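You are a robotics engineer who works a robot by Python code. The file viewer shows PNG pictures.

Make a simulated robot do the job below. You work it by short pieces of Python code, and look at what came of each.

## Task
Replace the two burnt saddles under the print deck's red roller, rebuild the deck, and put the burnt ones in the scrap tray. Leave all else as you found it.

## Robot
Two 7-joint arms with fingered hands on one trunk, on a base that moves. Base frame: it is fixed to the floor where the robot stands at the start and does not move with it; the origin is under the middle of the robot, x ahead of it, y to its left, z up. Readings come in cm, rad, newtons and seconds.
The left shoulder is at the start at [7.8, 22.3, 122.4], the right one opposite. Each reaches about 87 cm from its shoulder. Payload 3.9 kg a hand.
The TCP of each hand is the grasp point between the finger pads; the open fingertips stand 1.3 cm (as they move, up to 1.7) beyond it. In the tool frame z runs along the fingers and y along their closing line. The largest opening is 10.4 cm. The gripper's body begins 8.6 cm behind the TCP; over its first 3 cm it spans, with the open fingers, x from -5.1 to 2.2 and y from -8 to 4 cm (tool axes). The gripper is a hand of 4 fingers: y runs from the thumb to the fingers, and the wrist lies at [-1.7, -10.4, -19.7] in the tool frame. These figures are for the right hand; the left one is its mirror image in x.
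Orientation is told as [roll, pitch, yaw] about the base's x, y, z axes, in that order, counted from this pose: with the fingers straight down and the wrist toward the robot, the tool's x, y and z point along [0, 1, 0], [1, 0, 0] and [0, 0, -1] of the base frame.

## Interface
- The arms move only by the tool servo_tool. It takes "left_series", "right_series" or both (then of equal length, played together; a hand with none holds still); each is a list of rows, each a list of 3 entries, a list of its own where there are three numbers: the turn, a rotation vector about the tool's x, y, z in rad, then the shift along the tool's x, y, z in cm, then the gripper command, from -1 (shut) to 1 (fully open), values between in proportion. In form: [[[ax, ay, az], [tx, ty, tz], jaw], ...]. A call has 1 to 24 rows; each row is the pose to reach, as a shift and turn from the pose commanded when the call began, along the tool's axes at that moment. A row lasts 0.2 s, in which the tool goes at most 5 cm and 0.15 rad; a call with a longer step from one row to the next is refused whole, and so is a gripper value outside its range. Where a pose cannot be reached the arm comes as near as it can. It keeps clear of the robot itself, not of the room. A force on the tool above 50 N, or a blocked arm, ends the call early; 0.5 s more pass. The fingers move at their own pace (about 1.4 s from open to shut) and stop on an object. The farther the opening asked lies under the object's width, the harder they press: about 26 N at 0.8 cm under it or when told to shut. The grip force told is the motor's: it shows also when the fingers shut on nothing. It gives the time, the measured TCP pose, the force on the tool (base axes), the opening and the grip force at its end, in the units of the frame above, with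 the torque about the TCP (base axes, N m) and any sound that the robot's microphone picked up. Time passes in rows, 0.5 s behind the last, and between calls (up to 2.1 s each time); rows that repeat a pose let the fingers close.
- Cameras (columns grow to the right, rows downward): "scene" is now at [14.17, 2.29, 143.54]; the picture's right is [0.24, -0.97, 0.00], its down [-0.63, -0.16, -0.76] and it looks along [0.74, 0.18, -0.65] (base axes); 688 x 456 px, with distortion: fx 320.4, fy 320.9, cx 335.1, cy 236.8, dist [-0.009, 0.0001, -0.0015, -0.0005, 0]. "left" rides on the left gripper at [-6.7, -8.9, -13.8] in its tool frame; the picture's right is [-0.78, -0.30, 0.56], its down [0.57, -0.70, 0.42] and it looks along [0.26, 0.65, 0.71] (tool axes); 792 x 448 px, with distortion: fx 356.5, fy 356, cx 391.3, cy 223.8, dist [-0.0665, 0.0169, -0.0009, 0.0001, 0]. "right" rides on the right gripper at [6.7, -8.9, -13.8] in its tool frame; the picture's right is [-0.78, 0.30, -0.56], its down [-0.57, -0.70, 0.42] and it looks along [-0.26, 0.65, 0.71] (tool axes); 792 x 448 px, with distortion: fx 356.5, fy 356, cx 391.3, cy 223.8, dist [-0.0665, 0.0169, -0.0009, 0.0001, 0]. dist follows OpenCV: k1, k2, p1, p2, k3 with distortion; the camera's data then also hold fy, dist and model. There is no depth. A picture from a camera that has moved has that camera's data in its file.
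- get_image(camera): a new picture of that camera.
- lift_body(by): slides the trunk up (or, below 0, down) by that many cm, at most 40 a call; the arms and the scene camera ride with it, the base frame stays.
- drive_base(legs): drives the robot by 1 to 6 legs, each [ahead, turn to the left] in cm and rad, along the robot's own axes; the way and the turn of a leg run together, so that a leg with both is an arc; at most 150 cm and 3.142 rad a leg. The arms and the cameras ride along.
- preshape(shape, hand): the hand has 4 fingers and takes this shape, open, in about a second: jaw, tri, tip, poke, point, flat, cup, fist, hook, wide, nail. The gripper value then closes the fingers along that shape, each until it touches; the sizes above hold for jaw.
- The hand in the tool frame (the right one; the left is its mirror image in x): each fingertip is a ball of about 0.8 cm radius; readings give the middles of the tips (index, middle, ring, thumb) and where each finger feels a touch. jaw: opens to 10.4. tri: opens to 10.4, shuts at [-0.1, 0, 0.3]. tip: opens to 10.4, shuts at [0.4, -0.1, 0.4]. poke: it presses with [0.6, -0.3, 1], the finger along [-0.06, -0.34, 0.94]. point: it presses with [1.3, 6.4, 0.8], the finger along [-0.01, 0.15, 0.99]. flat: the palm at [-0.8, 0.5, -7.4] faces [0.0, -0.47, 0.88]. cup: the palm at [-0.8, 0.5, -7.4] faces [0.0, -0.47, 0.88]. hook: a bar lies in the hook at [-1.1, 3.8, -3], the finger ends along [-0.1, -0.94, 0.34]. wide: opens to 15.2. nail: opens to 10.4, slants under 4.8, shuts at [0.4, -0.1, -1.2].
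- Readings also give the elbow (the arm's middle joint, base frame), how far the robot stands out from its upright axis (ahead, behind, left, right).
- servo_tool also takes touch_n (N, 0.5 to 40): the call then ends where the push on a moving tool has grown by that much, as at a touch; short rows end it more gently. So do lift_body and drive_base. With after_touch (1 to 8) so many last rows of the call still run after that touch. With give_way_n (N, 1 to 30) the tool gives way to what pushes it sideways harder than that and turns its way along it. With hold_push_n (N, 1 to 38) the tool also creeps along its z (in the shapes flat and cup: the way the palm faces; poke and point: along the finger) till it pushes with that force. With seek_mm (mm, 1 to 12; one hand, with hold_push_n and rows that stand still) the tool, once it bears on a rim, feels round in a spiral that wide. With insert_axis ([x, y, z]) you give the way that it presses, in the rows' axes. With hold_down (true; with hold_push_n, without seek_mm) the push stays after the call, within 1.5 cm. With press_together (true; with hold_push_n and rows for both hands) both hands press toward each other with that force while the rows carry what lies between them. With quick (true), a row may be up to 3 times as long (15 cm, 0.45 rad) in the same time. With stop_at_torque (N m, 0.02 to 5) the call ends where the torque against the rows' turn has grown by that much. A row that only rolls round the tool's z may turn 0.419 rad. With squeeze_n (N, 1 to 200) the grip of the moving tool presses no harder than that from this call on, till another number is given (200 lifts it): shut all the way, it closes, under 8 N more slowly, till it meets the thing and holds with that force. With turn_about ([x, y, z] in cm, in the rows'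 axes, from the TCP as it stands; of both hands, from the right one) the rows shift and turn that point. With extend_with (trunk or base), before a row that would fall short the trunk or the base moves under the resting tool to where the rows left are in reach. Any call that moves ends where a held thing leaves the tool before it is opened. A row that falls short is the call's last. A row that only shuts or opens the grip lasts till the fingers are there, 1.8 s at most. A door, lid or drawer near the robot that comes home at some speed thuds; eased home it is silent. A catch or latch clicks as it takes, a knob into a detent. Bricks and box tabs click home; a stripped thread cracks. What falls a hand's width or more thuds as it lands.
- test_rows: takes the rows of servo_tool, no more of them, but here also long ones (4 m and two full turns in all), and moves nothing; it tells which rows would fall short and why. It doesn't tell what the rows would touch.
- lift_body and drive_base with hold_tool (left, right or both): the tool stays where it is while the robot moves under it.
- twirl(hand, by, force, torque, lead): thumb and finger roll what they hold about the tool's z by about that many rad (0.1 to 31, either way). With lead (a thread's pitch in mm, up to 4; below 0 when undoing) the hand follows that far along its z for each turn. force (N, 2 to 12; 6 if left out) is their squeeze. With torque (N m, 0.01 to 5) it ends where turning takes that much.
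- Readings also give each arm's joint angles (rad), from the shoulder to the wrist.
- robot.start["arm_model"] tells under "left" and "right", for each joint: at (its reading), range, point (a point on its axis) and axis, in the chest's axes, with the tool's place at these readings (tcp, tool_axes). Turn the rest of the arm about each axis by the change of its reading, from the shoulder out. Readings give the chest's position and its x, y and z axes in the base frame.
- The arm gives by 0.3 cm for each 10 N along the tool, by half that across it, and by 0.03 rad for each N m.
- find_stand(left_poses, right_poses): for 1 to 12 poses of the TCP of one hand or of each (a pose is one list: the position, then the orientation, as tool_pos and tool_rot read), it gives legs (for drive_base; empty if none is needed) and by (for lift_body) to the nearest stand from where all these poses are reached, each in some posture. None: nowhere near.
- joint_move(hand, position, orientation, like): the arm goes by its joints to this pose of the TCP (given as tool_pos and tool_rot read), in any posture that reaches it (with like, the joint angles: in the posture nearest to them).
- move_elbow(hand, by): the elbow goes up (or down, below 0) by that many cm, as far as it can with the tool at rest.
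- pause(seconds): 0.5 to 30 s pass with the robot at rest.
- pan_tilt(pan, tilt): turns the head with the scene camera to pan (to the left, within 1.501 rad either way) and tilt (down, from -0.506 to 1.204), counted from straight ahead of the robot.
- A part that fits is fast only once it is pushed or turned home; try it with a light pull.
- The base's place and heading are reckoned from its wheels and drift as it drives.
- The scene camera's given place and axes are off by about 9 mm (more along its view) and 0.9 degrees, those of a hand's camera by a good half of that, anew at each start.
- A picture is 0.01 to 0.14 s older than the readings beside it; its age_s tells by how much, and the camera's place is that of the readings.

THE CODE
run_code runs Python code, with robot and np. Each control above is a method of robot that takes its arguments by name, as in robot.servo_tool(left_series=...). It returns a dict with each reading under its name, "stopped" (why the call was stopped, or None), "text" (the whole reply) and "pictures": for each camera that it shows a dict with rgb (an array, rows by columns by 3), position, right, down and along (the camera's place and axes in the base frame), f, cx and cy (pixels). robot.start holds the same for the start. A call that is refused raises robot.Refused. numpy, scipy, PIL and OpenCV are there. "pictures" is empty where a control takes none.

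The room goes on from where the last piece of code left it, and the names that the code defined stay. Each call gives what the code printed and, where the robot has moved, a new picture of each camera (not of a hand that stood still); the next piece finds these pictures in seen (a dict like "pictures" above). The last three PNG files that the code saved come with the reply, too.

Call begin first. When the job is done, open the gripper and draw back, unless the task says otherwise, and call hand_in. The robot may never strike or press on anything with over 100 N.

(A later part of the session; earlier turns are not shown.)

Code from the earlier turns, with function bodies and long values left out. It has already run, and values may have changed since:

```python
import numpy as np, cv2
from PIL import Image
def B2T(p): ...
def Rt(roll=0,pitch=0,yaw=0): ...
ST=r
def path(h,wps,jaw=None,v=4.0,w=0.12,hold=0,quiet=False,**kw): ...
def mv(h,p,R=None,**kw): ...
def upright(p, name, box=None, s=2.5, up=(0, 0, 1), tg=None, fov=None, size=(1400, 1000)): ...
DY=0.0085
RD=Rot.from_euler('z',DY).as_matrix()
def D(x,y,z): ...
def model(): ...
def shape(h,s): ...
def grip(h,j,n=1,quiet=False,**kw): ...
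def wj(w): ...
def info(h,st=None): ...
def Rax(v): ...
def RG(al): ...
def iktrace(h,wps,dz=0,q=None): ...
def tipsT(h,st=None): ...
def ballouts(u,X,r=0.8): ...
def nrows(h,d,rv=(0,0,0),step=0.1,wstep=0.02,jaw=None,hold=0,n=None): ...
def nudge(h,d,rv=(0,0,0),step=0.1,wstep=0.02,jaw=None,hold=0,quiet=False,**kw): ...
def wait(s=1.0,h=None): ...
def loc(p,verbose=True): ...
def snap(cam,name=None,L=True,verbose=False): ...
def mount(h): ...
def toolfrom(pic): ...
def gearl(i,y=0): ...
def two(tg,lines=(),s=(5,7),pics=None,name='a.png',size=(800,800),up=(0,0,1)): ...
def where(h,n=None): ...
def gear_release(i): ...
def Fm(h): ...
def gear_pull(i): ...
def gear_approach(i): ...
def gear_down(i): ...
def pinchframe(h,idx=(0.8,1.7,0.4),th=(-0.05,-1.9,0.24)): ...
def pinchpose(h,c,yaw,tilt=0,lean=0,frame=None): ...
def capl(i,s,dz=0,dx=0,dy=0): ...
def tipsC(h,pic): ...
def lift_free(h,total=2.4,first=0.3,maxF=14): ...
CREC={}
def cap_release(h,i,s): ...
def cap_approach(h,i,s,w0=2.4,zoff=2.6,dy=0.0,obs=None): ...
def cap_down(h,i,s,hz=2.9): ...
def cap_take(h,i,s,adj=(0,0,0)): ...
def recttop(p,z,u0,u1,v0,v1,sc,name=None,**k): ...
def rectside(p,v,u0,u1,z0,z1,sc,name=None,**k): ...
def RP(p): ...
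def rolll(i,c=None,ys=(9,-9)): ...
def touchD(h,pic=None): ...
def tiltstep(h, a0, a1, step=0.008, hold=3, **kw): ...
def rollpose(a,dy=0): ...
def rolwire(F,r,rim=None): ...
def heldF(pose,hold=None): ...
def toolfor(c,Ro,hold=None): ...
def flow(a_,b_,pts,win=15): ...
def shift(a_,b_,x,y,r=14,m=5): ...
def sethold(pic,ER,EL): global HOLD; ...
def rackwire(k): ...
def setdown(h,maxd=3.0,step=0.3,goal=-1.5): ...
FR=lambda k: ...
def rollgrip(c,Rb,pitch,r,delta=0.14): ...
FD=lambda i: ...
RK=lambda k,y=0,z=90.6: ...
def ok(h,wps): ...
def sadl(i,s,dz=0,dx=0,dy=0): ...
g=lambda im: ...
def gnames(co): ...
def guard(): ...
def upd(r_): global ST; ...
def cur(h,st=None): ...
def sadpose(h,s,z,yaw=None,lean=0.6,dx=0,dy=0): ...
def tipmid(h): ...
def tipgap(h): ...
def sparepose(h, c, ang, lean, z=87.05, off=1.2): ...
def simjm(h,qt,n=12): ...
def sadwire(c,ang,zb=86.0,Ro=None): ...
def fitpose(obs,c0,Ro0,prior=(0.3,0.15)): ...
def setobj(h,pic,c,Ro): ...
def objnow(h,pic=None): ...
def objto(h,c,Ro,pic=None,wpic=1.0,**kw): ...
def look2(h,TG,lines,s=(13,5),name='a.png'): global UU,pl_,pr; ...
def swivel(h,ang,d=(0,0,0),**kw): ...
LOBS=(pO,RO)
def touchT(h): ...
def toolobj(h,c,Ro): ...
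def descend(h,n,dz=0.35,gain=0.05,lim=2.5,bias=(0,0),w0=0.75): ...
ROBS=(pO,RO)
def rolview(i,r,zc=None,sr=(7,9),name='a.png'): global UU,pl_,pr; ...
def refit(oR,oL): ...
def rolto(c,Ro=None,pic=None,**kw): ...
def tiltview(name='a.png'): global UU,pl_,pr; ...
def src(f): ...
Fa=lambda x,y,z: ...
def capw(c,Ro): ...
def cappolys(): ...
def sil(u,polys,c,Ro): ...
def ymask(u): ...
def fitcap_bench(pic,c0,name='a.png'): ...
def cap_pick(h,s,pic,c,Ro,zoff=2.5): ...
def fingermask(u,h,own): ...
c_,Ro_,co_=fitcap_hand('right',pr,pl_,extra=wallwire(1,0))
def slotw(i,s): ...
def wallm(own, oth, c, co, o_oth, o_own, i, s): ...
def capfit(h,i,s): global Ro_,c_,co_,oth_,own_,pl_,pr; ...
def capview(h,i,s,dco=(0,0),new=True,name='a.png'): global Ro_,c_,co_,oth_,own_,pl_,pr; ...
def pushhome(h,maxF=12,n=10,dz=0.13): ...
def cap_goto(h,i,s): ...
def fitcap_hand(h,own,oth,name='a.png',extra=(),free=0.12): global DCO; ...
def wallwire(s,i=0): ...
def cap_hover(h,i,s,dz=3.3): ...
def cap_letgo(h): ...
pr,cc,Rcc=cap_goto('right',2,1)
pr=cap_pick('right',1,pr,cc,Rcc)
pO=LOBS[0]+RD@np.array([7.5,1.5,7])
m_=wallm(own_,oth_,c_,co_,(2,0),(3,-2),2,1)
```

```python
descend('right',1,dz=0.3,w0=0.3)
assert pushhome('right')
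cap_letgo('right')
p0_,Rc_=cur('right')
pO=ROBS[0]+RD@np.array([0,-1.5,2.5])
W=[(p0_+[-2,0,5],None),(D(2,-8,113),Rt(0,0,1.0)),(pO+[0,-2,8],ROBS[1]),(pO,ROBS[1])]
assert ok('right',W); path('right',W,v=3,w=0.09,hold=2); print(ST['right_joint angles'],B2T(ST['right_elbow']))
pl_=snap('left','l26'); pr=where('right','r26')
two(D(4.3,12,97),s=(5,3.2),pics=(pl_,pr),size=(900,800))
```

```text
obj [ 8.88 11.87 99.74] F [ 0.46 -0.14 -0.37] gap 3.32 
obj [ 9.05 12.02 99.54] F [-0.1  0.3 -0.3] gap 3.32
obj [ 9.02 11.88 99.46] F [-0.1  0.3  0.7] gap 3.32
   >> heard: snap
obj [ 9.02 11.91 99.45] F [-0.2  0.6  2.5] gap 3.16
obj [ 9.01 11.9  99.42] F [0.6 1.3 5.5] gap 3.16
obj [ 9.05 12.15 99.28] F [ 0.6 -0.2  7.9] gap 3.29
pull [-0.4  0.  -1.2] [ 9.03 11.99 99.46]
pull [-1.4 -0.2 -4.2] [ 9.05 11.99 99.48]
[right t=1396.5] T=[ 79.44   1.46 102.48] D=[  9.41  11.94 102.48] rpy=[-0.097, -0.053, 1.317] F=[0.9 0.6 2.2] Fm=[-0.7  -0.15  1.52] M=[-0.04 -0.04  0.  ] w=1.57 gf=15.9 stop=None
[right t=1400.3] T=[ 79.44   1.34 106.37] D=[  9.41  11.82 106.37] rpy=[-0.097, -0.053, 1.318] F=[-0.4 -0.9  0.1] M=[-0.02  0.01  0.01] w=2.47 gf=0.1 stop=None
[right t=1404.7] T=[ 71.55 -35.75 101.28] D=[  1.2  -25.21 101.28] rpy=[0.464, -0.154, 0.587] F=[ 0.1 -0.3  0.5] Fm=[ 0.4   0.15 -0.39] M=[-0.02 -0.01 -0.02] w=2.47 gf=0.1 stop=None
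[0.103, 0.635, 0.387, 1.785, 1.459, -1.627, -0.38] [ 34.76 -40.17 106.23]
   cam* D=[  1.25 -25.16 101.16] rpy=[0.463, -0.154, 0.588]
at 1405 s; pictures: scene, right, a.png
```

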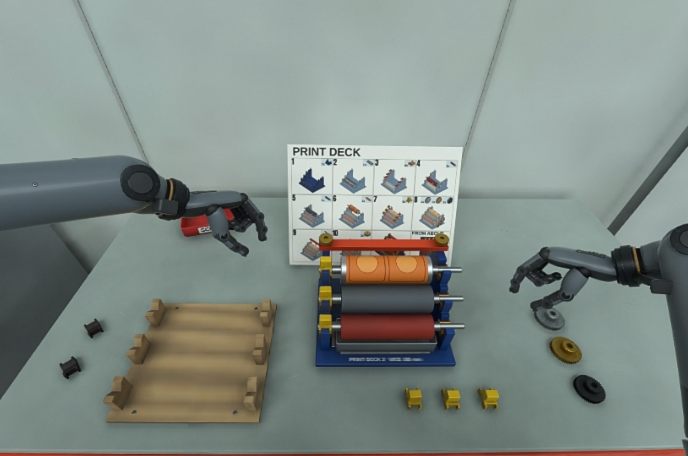

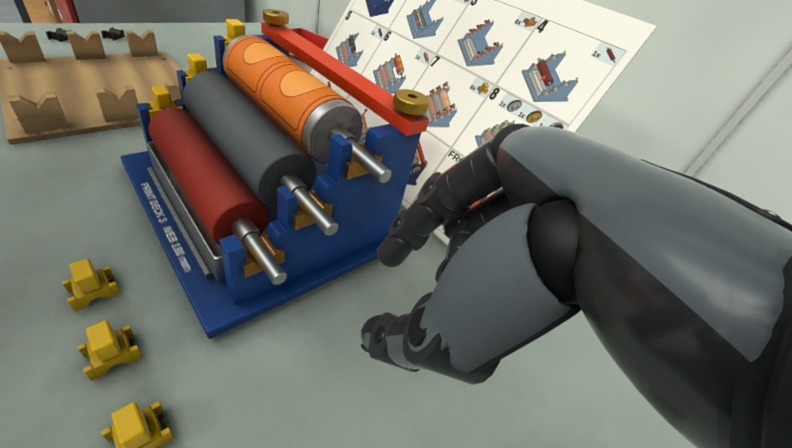

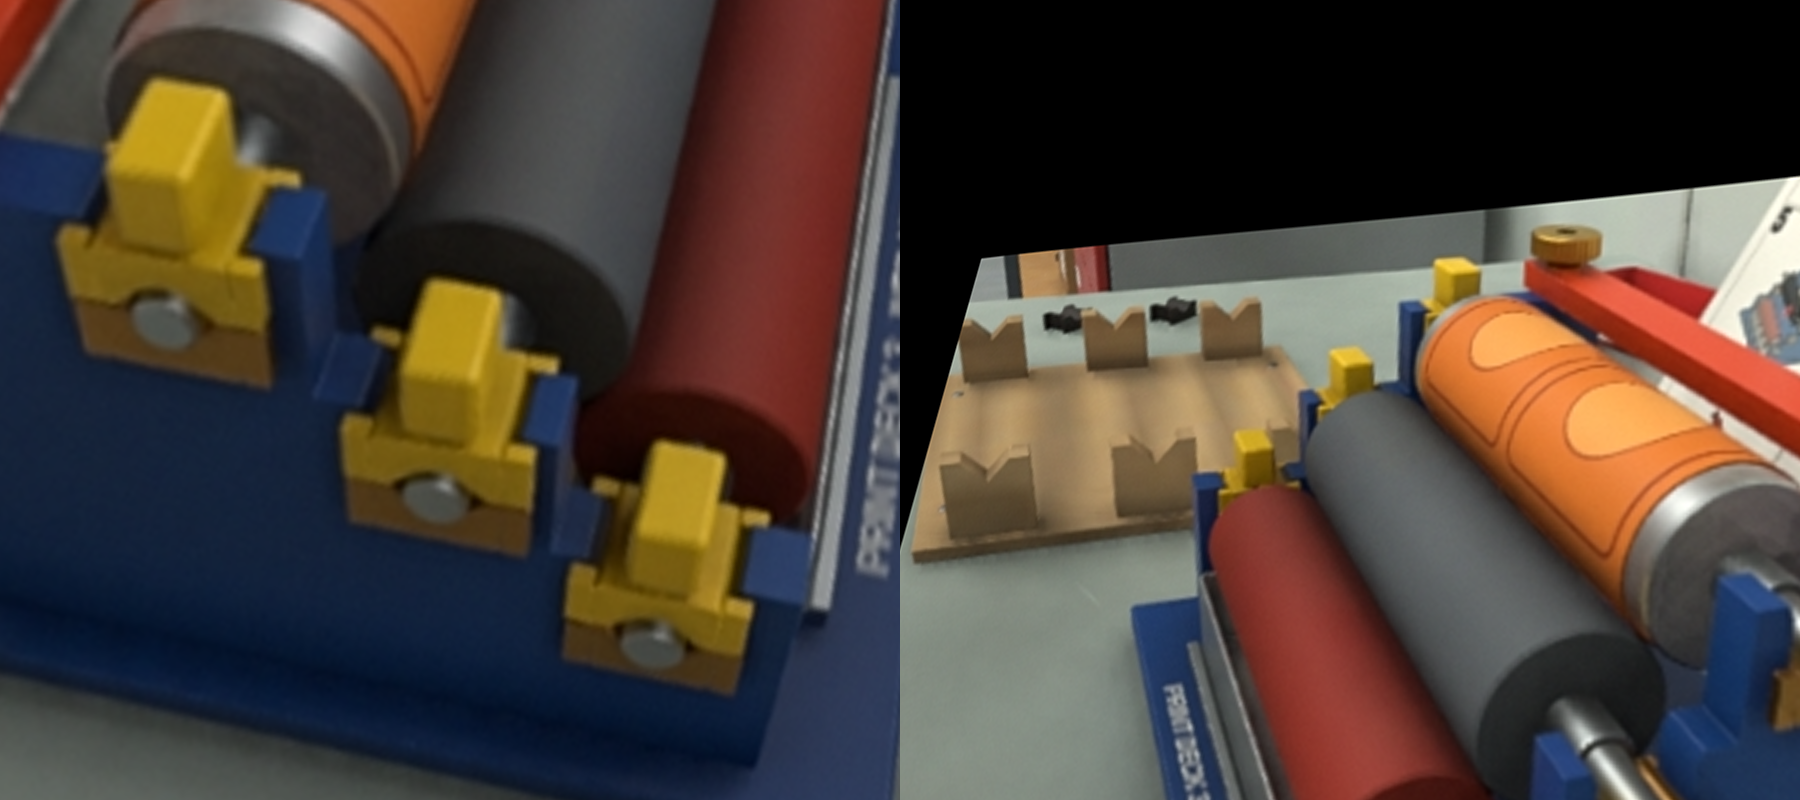

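```python
pC,RC=CREC[(0,-1)]; p0_,Rc_=cur('left')
W=[(p0_+[-3,0,6],None),(np.array([66,0,112.]),Rt(0,0,-1.0)),(pC+[2,0,14],RC),(pC+[0,0,4],RC)]
pD,RDp=pinchpose('left',D(0,-12,95.1),-np.pi/2+DY,0.1,0.12)
assert ok('left',W+[(pC,RC),(pC+[1,0,12],RC),(pD+[-2,0,7],RDp),(pD,RDp)])
path('left',W[:3],v=2.5,w=0.08,hold=1,jaw=wj(2.8)); print(ST['left_joint angles'],B2T(ST['left_elbow']))
assert ok('left',W[3:]+[(pC,RC)])
path('left',W[3:],v=2,hold=2); print(ST['left_joint angles'],B2T(ST['left_elbow']))
pl_=snap('left'); cc,Rcc=fitcap_bench(pl_,pC+RC@pinchframe('left')[0],'b.png')
```

```text
[left t=1409.1] T=[ 60.83 -14.9  102.89] D=[ -9.34  -4.26 102.89] rpy=[0.13, 0.03, -1.338] F=[-0.2  0.5  0.9] M=[-0.03  0.01 -0.01] w=2.68 gf=0.0 stop=None
[1.635, 0.641, -1.712, 2.18, 0.873, -0.735, 0.841] [ 59.11  27.82 133.85]
[left t=1410.7] T=[ 59.12 -15.05  92.71] D=[-11.04  -4.39  92.71] rpy=[0.13, 0.03, -1.338] F=[0.1 0.3 0.2] Fm=[-0.45 -0.04 -0.16] M=[ 0.06 -0.01  0.01] w=2.68 gf=0.0 stop=None
[1.395, 0.52, -1.822, 2.054, 0.539, -0.733, 0.93] [ 59.34  27.03 125.25]
cap [58.513, -14.969, 0.014] 1639
at 1411 s; pictures: scene, left, b.png
```

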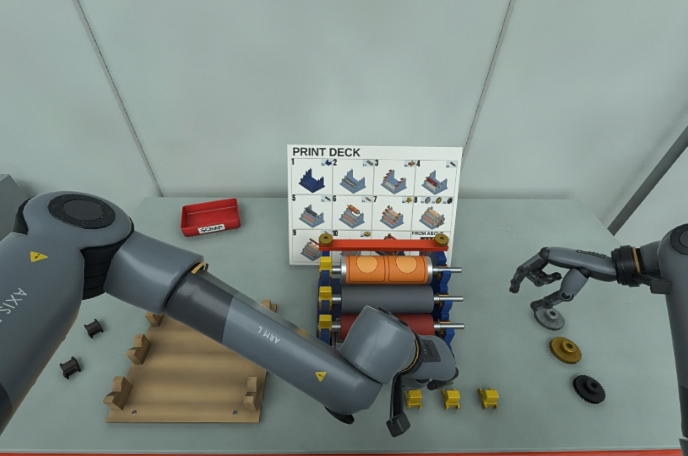

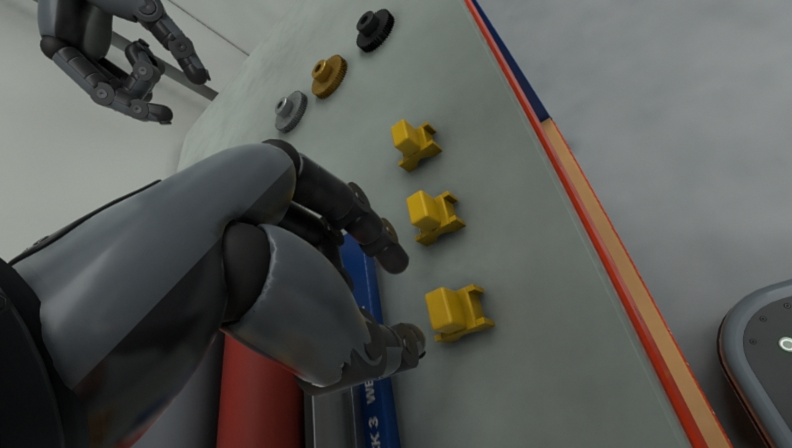

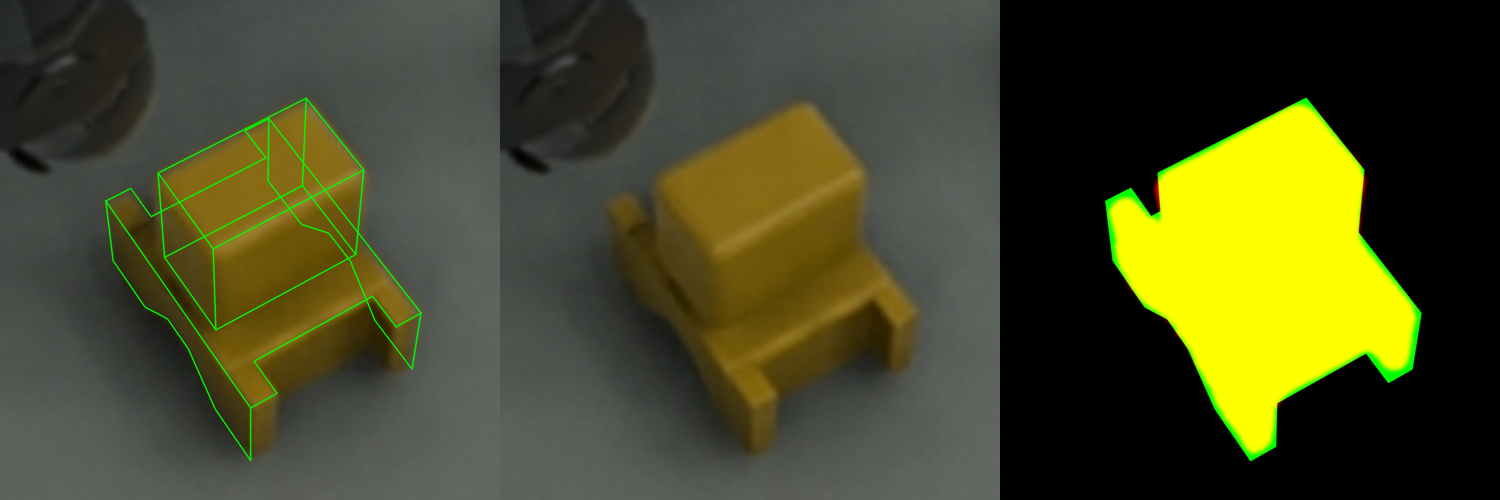

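```python
pl_=cap_pick('left',-1,pl_,cc,Rcc); assert tipgap('left')>2.9
cap_hover('left',0,-1)
```

```text
e [-0.2   0.09 -3.83] [-0.   -0.    0.01]
tips [ 58.5  -17.17  88.45] [ 58.33 -12.8   88.79] err [ 0.09  0.02 -0.12] None
[left t=1417.8] T=[ 58.75 -15.01  89.07] D=[-11.42  -4.35  89.07] rpy=[0.126, 0.029, -1.329] F=[ 1.  -0.5  0.3] Fm=[ 0.09 -0.12  0.01] M=[ 0.01 -0.03 -0.02] w=1.71 gf=16.4 stop=None
   tips [[-0.78, 1.34, 0.38], [1.18, -0.12, -5.79], [2.95, -0.51, -6.36], [0.14, -1.69, 0.24]]
gap 3.169684526889072 [[-0.68, 0.87, 0.35], None, None, [0.02, -1.23, 0.19]]
[left t=1420.5] T=[ 58.81 -14.99  92.02] D=[-11.36  -4.33  92.02] rpy=[0.126, 0.029, -1.329] F=[-0.2  0.4  0.4] Fm=[ 0.25  0.24 -0.41] M=[ 0.04  0.03 -0.03] w=1.63 gf=15.9 stop=None
gap 3.2677362194644783
[left t=1430.4] T=[ 70.64 -22.7   98.8 ] D=[  0.41 -12.14  98.8 ] rpy=[0.134, 0.027, -1.33] F=[-0.3  0.6 -1.1] Fm=[ 0.24  0.08 -0.14] M=[-0.    0.02  0.01] w=1.61 gf=16.0 stop=None
3.227584235926307 [1.632, 0.318, -1.723, 1.63, 1.127, -0.595, 0.564] [ 60.34  18.89 131.12]
fit [0.136, -0.074, -0.132, 0.063, -0.005, -0.006, -0.158, -0.025] 98.3 | cap [  0.31 -12.06  95.67] [0.064, -0.012, -0.004] None True
at 1430 s; pictures: scene, left, a.png, m.png
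```

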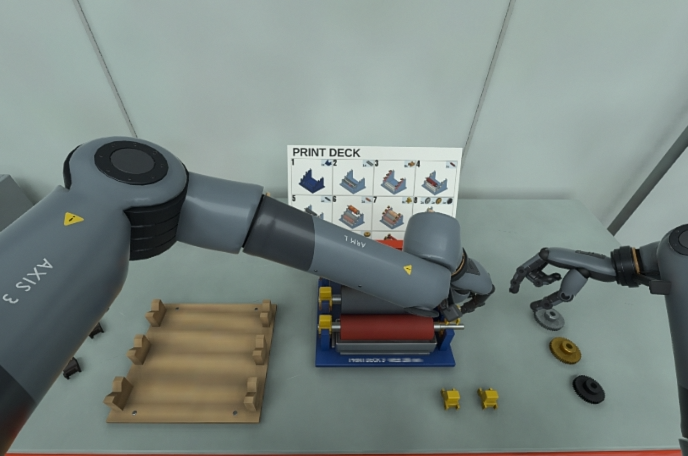

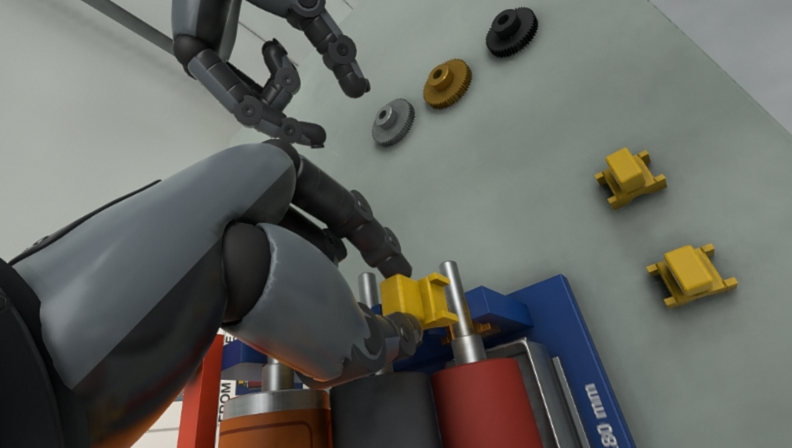

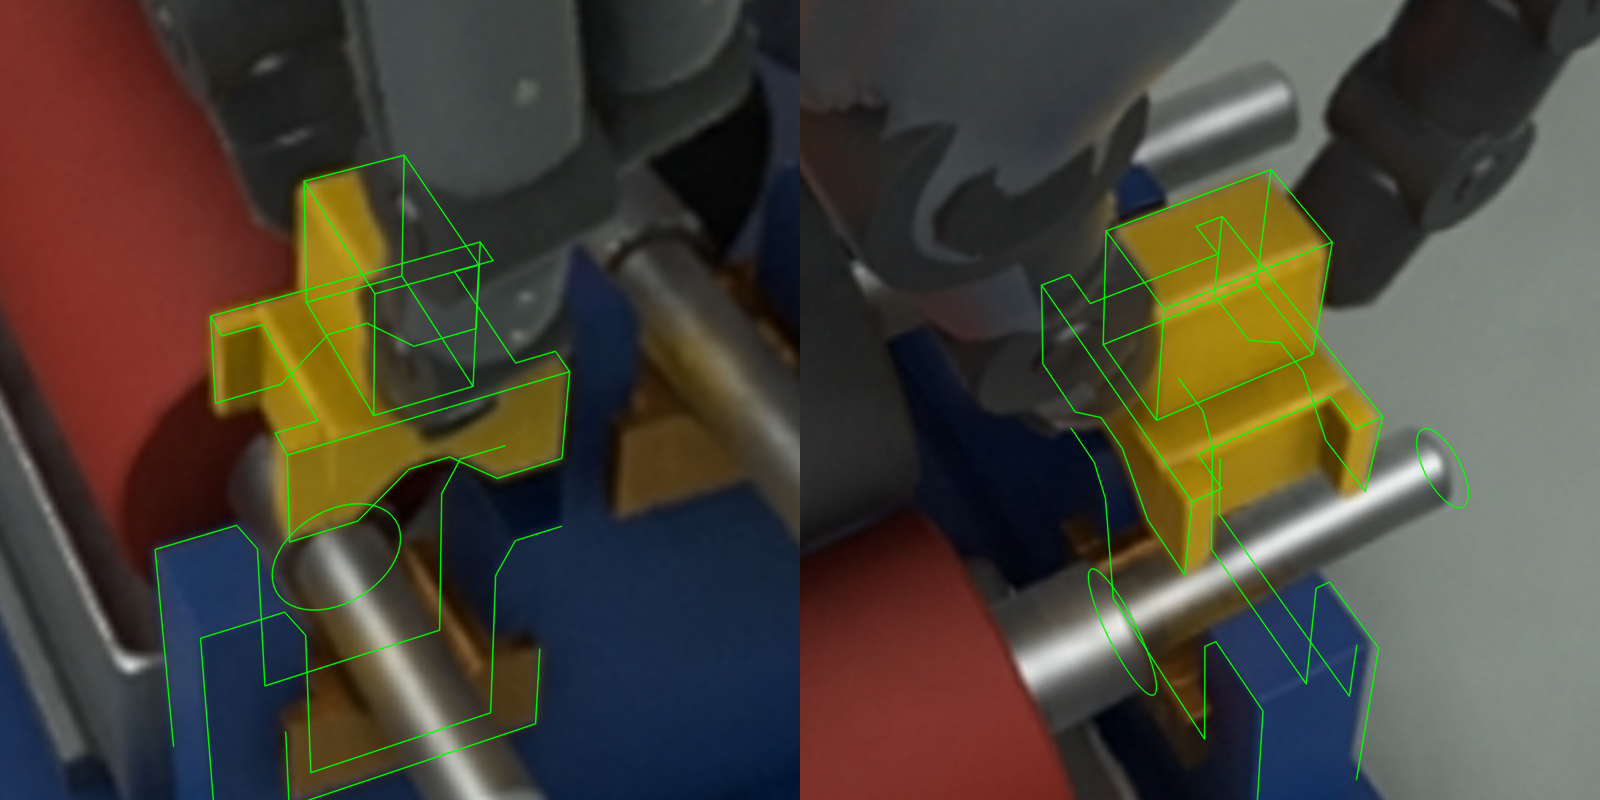

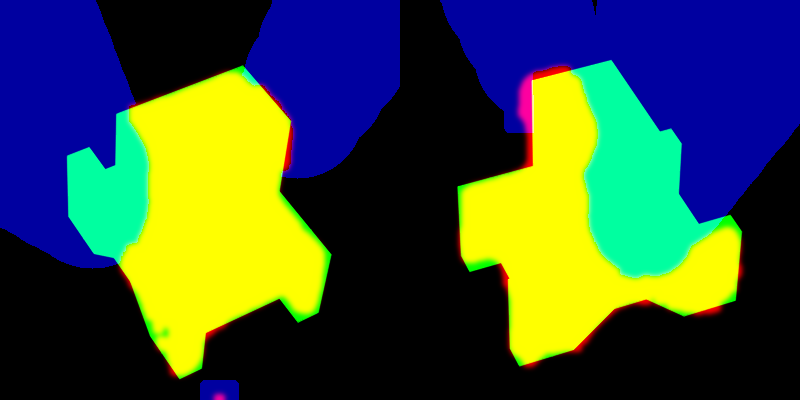

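```python
m_=wallm(own_,oth_,c_,co_,(-2,0),(-14,-9),0,-1)
objto('left',D(0,-12,92.5+2.15)+m_,RD,own_,step=0.12,wstep=0.012,hold=3,touch_n=3)
capview('left',0,-1,DCO)
```

```text
m [ 0.2   0.04 -0.09] res [ 0.03 -0.04  0.03  0.04]
[left t=1433.2] T=[ 70.39 -22.36  97.75] D=[  0.16 -11.81  97.75] rpy=[0.107, -0.025, -1.329] F=[-0.6  0.5 -0.2] Fm=[-0.15  0.2  -0.21] M=[0. 0. 0.] w=1.6 gf=16.3 stop=None
cap [ -0.06 -11.78  94.56] [0.004, 0.002, -0.005] None True gap 3.12
at 1433 s; pictures: scene, left, a.png, b.png
```

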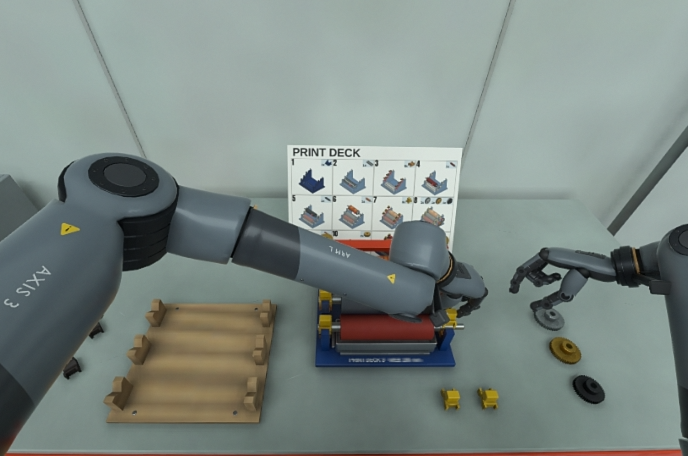

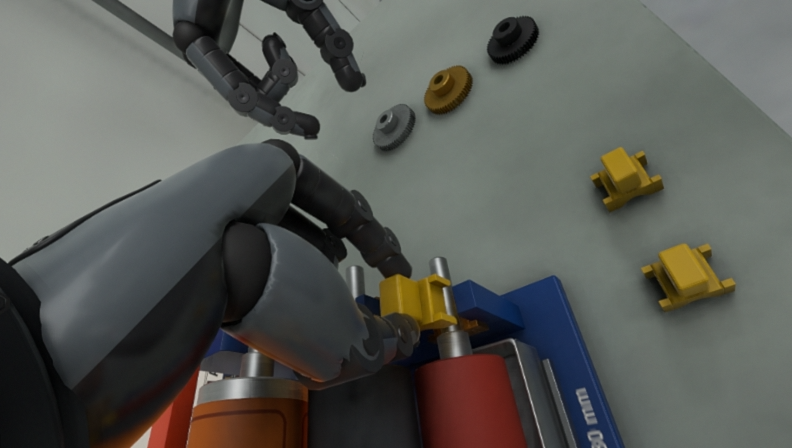

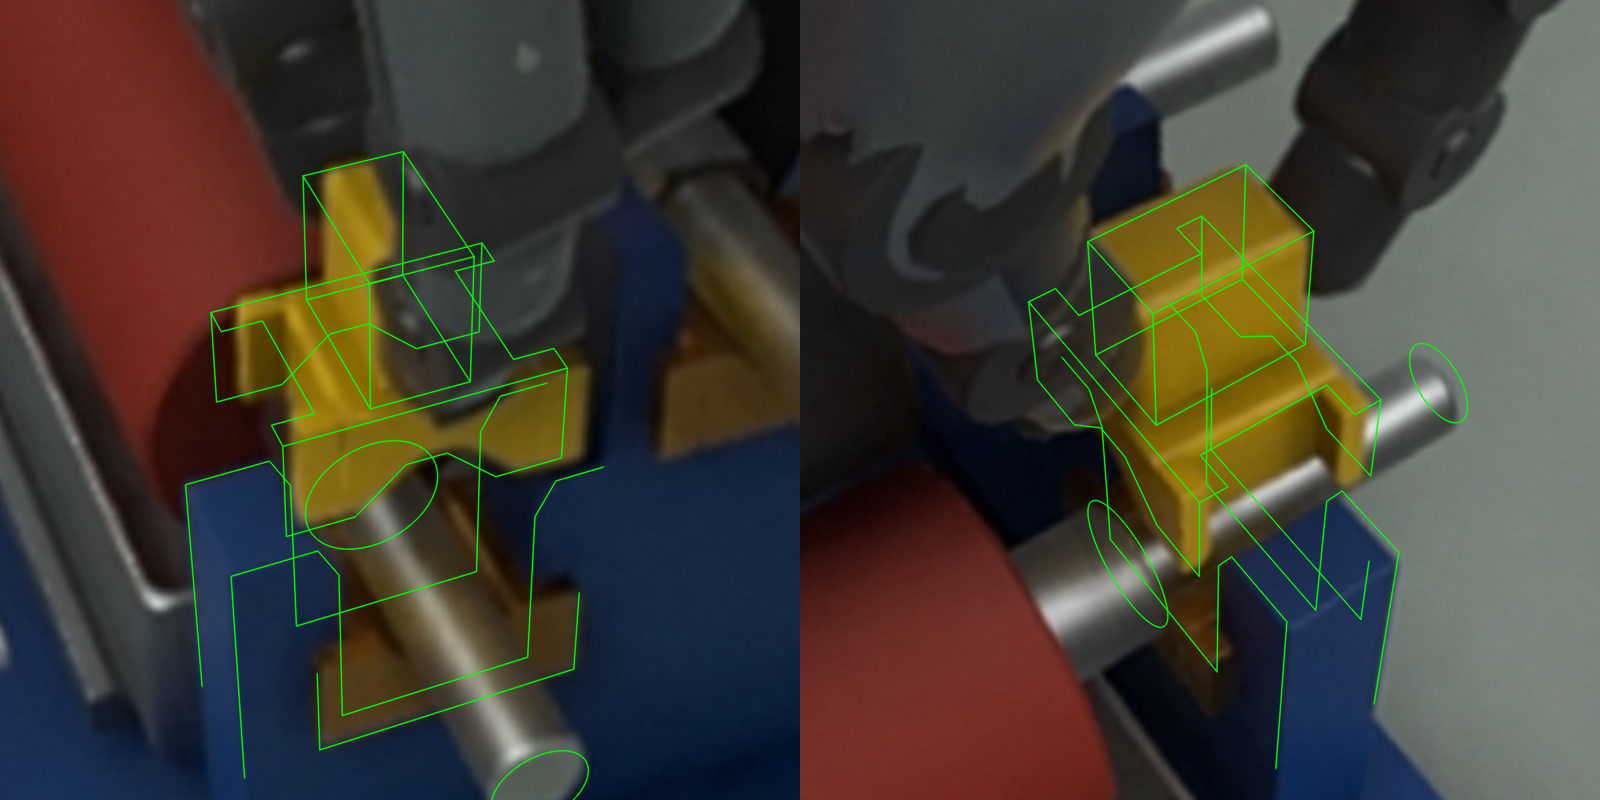

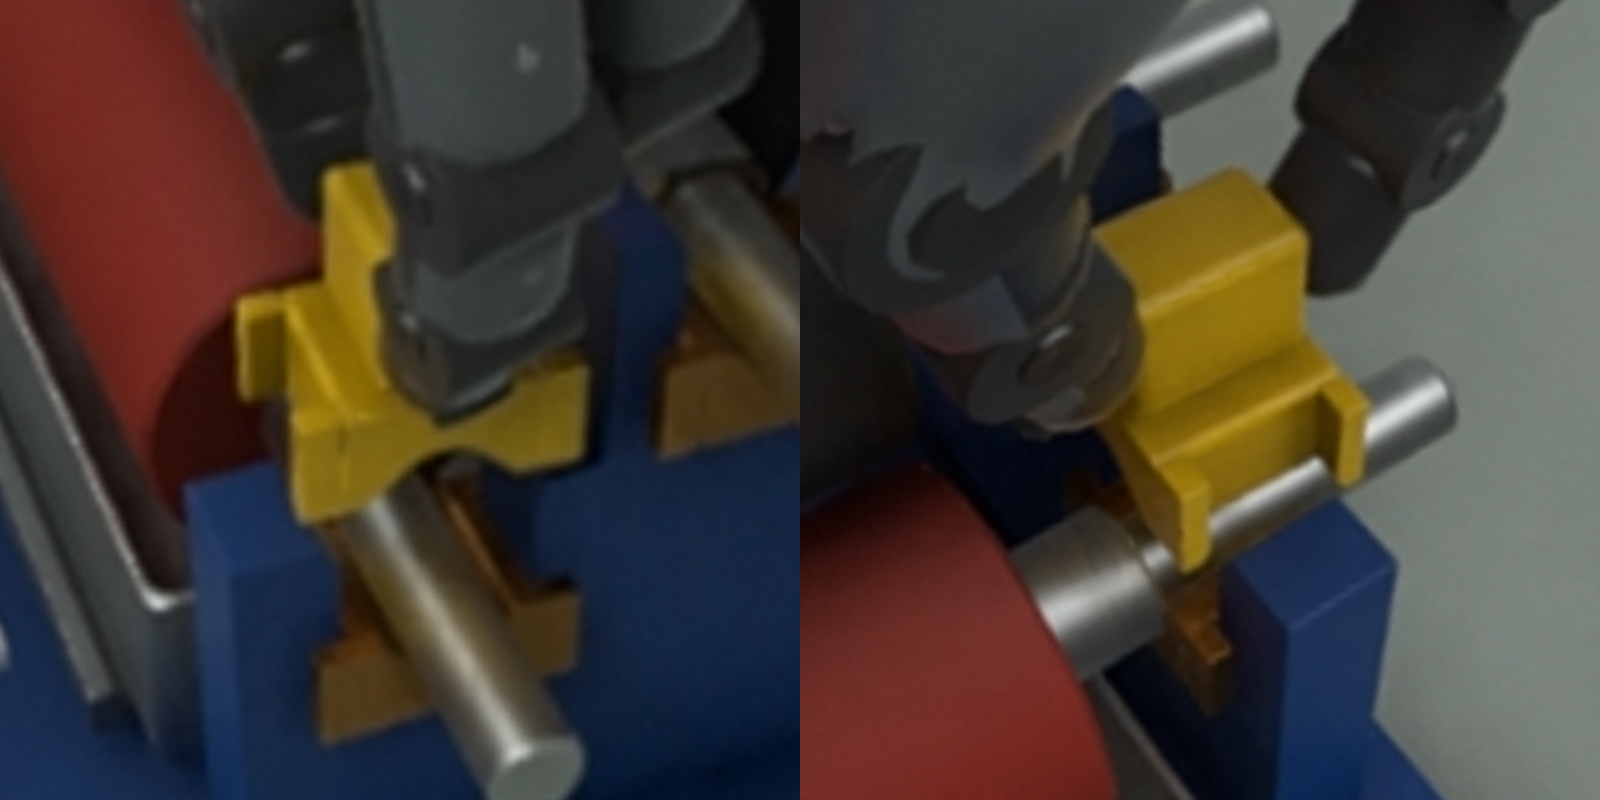

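```python
nudge('left',(0,-0.27,-0.12),step=0.06,hold=3,touch_n=3)
capview('left',0,-1,(0,0))
```

```text
[left t=1435.0] T=[ 70.43 -22.34  97.62] D=[  0.2  -11.79  97.62] rpy=[0.107, -0.025, -1.329] F=[-0.4  0.1  0.1] Fm=[-0.01  0.15  0.03] M=[ 0.02 -0.02 -0.02] w=1.71 gf=16.3 stop=None
cap [  0.07 -11.95  94.42] [0.003, 0.001, -0.004] None True gap 3.19
at 1435 s; pictures: scene, a.png, b.png
```

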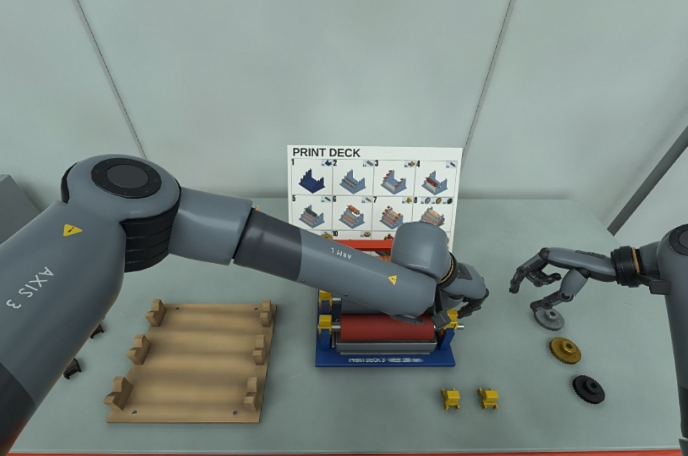

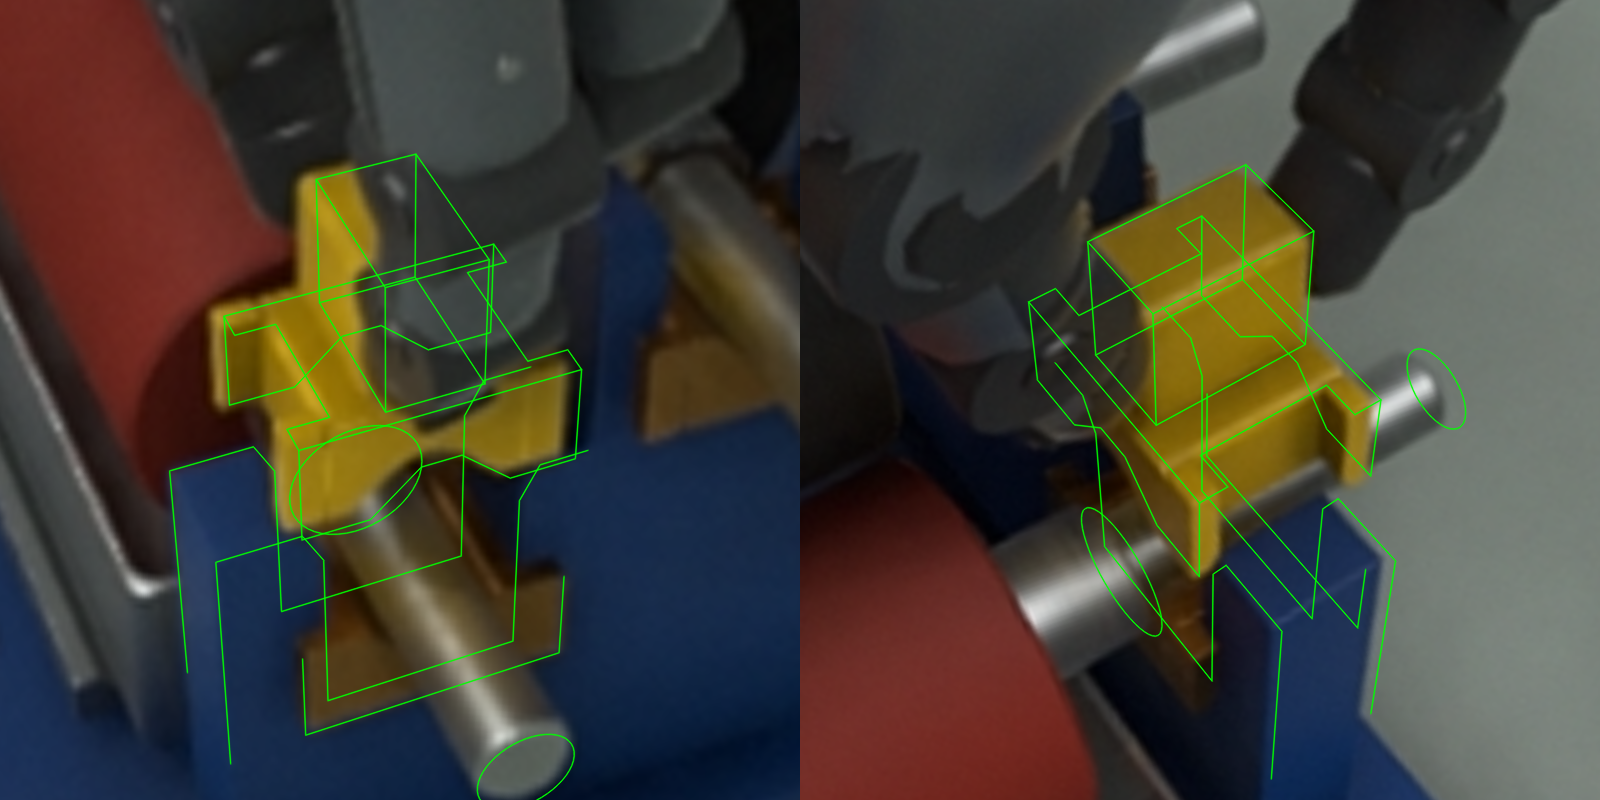

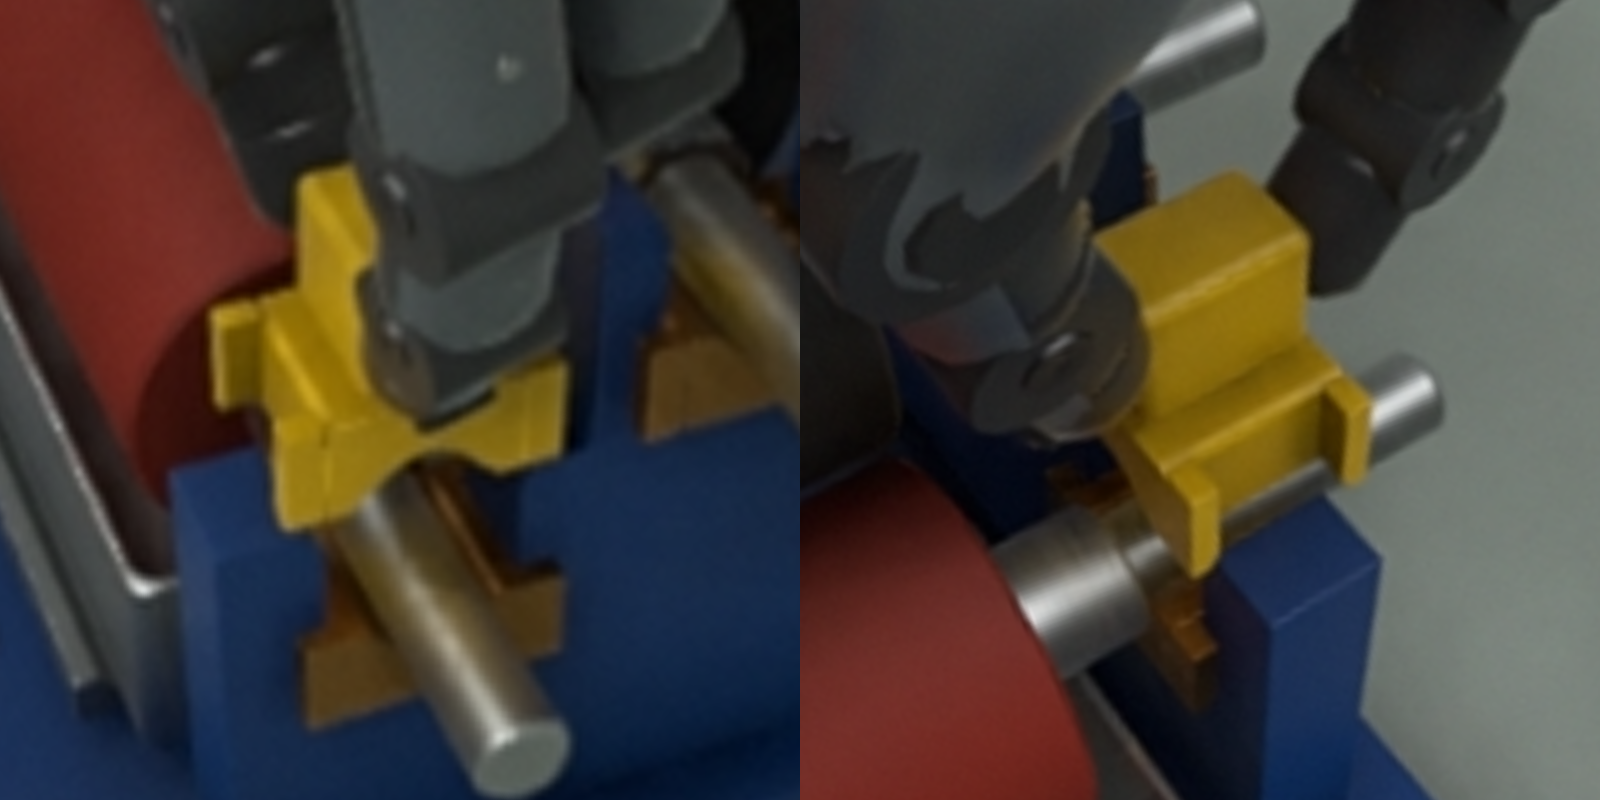

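```python
r=descend('left',5,dz=0.33,w0=0.3,bias=(0.06,0))
capview('left',0,-1,(0,0))
```

```text
obj [  0.21 -12.05  94.11] F [ 0.07 -0.04 -0.13] gap 3.25 
obj [ -0.01 -12.05  93.76] F [ 0.18 -0.2   0.02] gap 3.25 
obj [  0.03 -12.06  93.56] F [ 0.15  0.07 -0.03] gap 3.25 
obj [  0.   -12.02  93.24] F [0.01 0.01 0.35] gap 3.25 
obj [ -0.04 -12.08  92.77] F [-0.46  0.24 -0.07] gap 3.25 
cap [  0.07 -12.07  92.78] [0.005, 0.001, -0.003] None True gap 3.25
at 1444 s; pictures: scene, left, a.png, b.png
```

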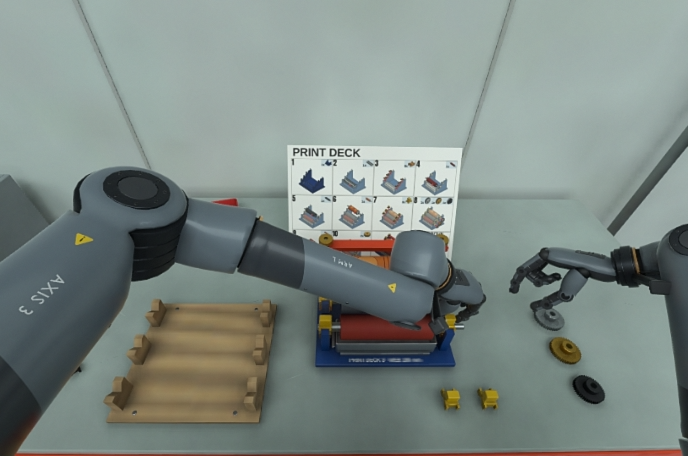

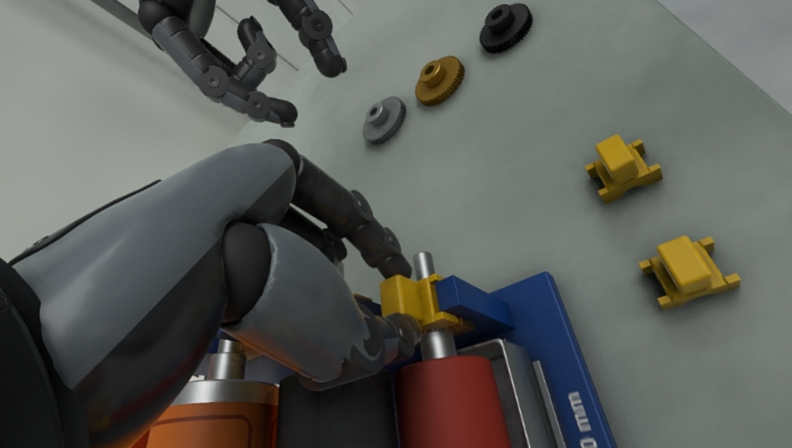

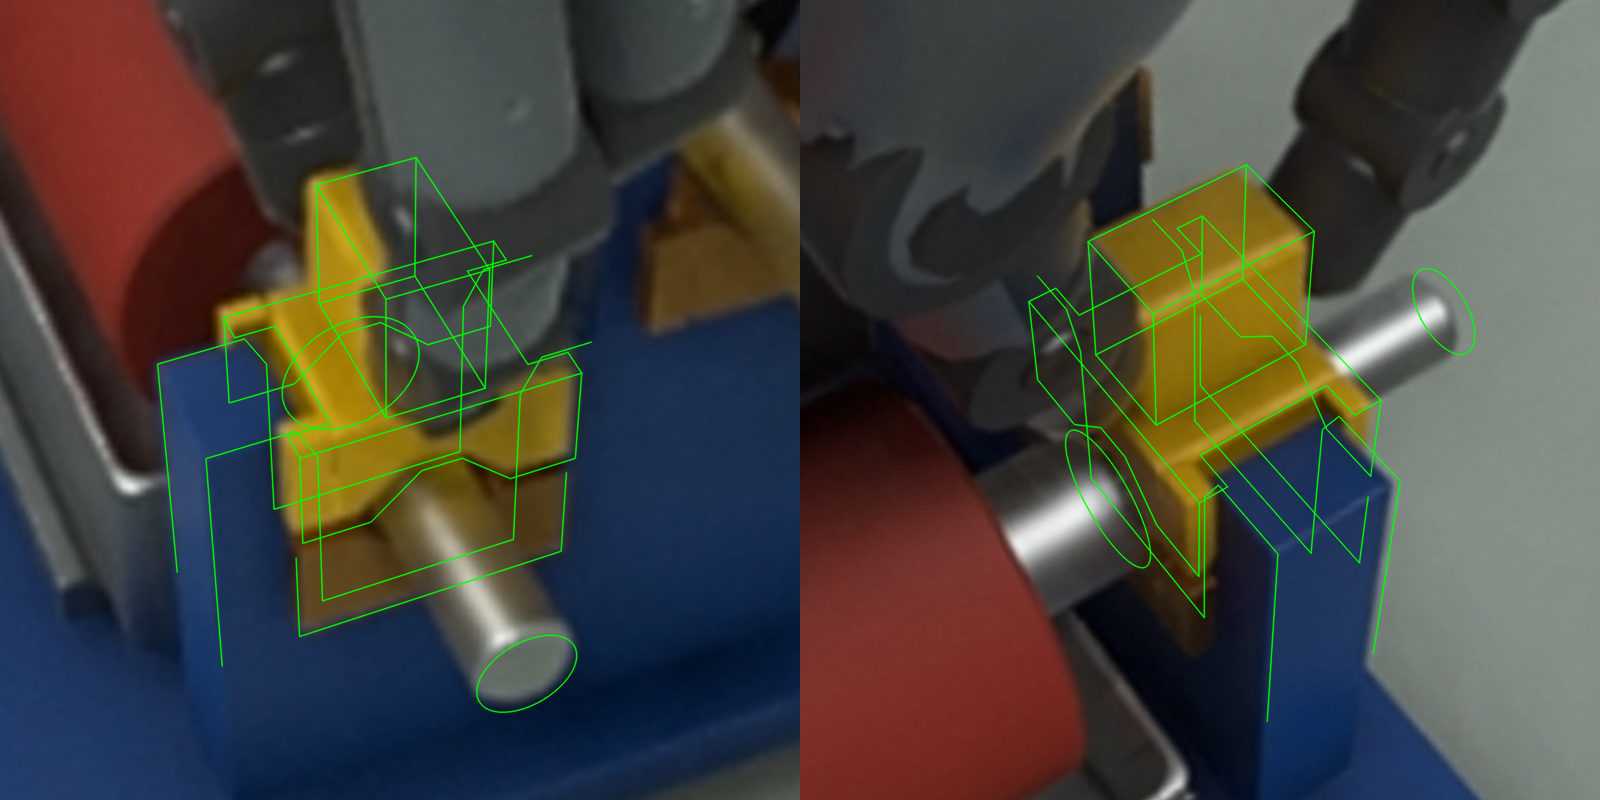

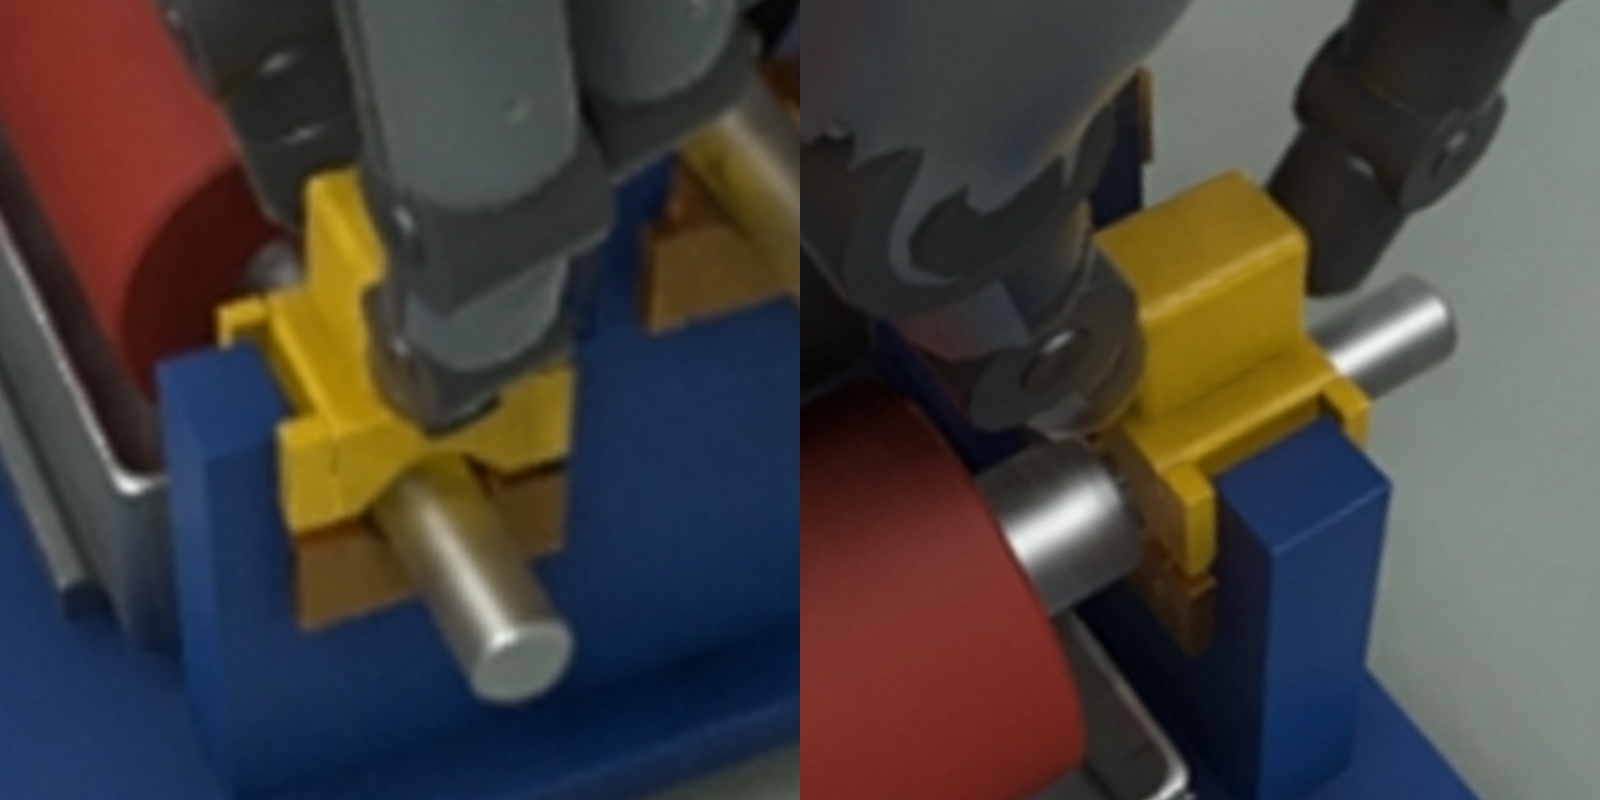

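```python
assert pushhome('left')
cap_letgo('left')
pr=snap('right'); u=upright(pr,None,tg=D(2.5,-12,95.5),s=6,size=(900,700)); Image.fromarray(u['rgb']).save('a.png')
pO=ROBS[0]+RD@np.array([4,-1.5,5]); assert ok('right',[(pO,ROBS[1])]); mv('right',pO,ROBS[1],v=2.5,hold=1)
pl_,cc,Rcc=cap_goto('left',1,-1)
```

```text
obj [  0.   -12.13  92.77] F [-0.1  0.4 -0.1] gap 3.25
obj [  0.12 -12.05  92.53] F [-0.1  0.1  0.1] gap 3.25
   >> heard: snap
obj [  0.05 -11.99  92.43] F [-1.6  0.6  0.8] gap 3.18
obj [  0.04 -11.98  92.42] F [-0.9  0.2  2.3] gap 3.18
obj [  0.05 -11.97  92.39] F [-0.4  0.6  4.5] gap 3.11
obj [  0.01 -12.21  92.35] F [-0.5  0.8  7.2] gap 3.11
pull [-0.4  0.   1.2] [  0.01 -12.19  92.4 ]
pull [-0.1 -1.1 -1.9] [  0.02 -12.06  92.43]
[left t=1456.3] T=[ 70.42 -22.57  95.59] D=[  0.19 -12.01  95.59] rpy=[0.109, -0.027, -1.331] F=[1.6 0.5 2.7] Fm=[ 1.37 -0.03  2.33] M=[-0.02 -0.03  0.01] w=1.65 gf=15.8 stop=None
[left t=1460.0] T=[ 70.46 -22.54  99.55] D=[  0.23 -11.98  99.55] rpy=[0.109, -0.027, -1.331] F=[ 0.7  0.7 -0.4] M=[-0.   -0.01  0.03] w=2.71 gf=0.0 stop=None
[right t=1461.2] T=[ 75.85 -35.77 103.74] D=[  5.5  -25.26 103.74] rpy=[0.466, -0.151, 0.589] F=[-0.5  0.4  0.1] M=[-0.01 -0.01  0.02] w=2.47 gf=0.0 stop=None
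[left t=1463.2] T=[ 58.81 -22.46  92.33] D=[-11.42 -11.8   92.33] rpy=[0.124, 0.03, -1.338] F=[0.7 0.3 0.3] Fm=[-0.03 -0.22 -0.37] M=[ 0.02 -0.01 -0.05] w=2.78 gf=0.0 stop=None
[1.463, 0.278, -1.791, 1.845, 0.656, -0.737, 0.953] [ 59.92  19.3  125.13]
cap [58.49, -21.812, -0.009] 1874
at 1463 s; pictures: scene, right, left, a.png, b.png
```

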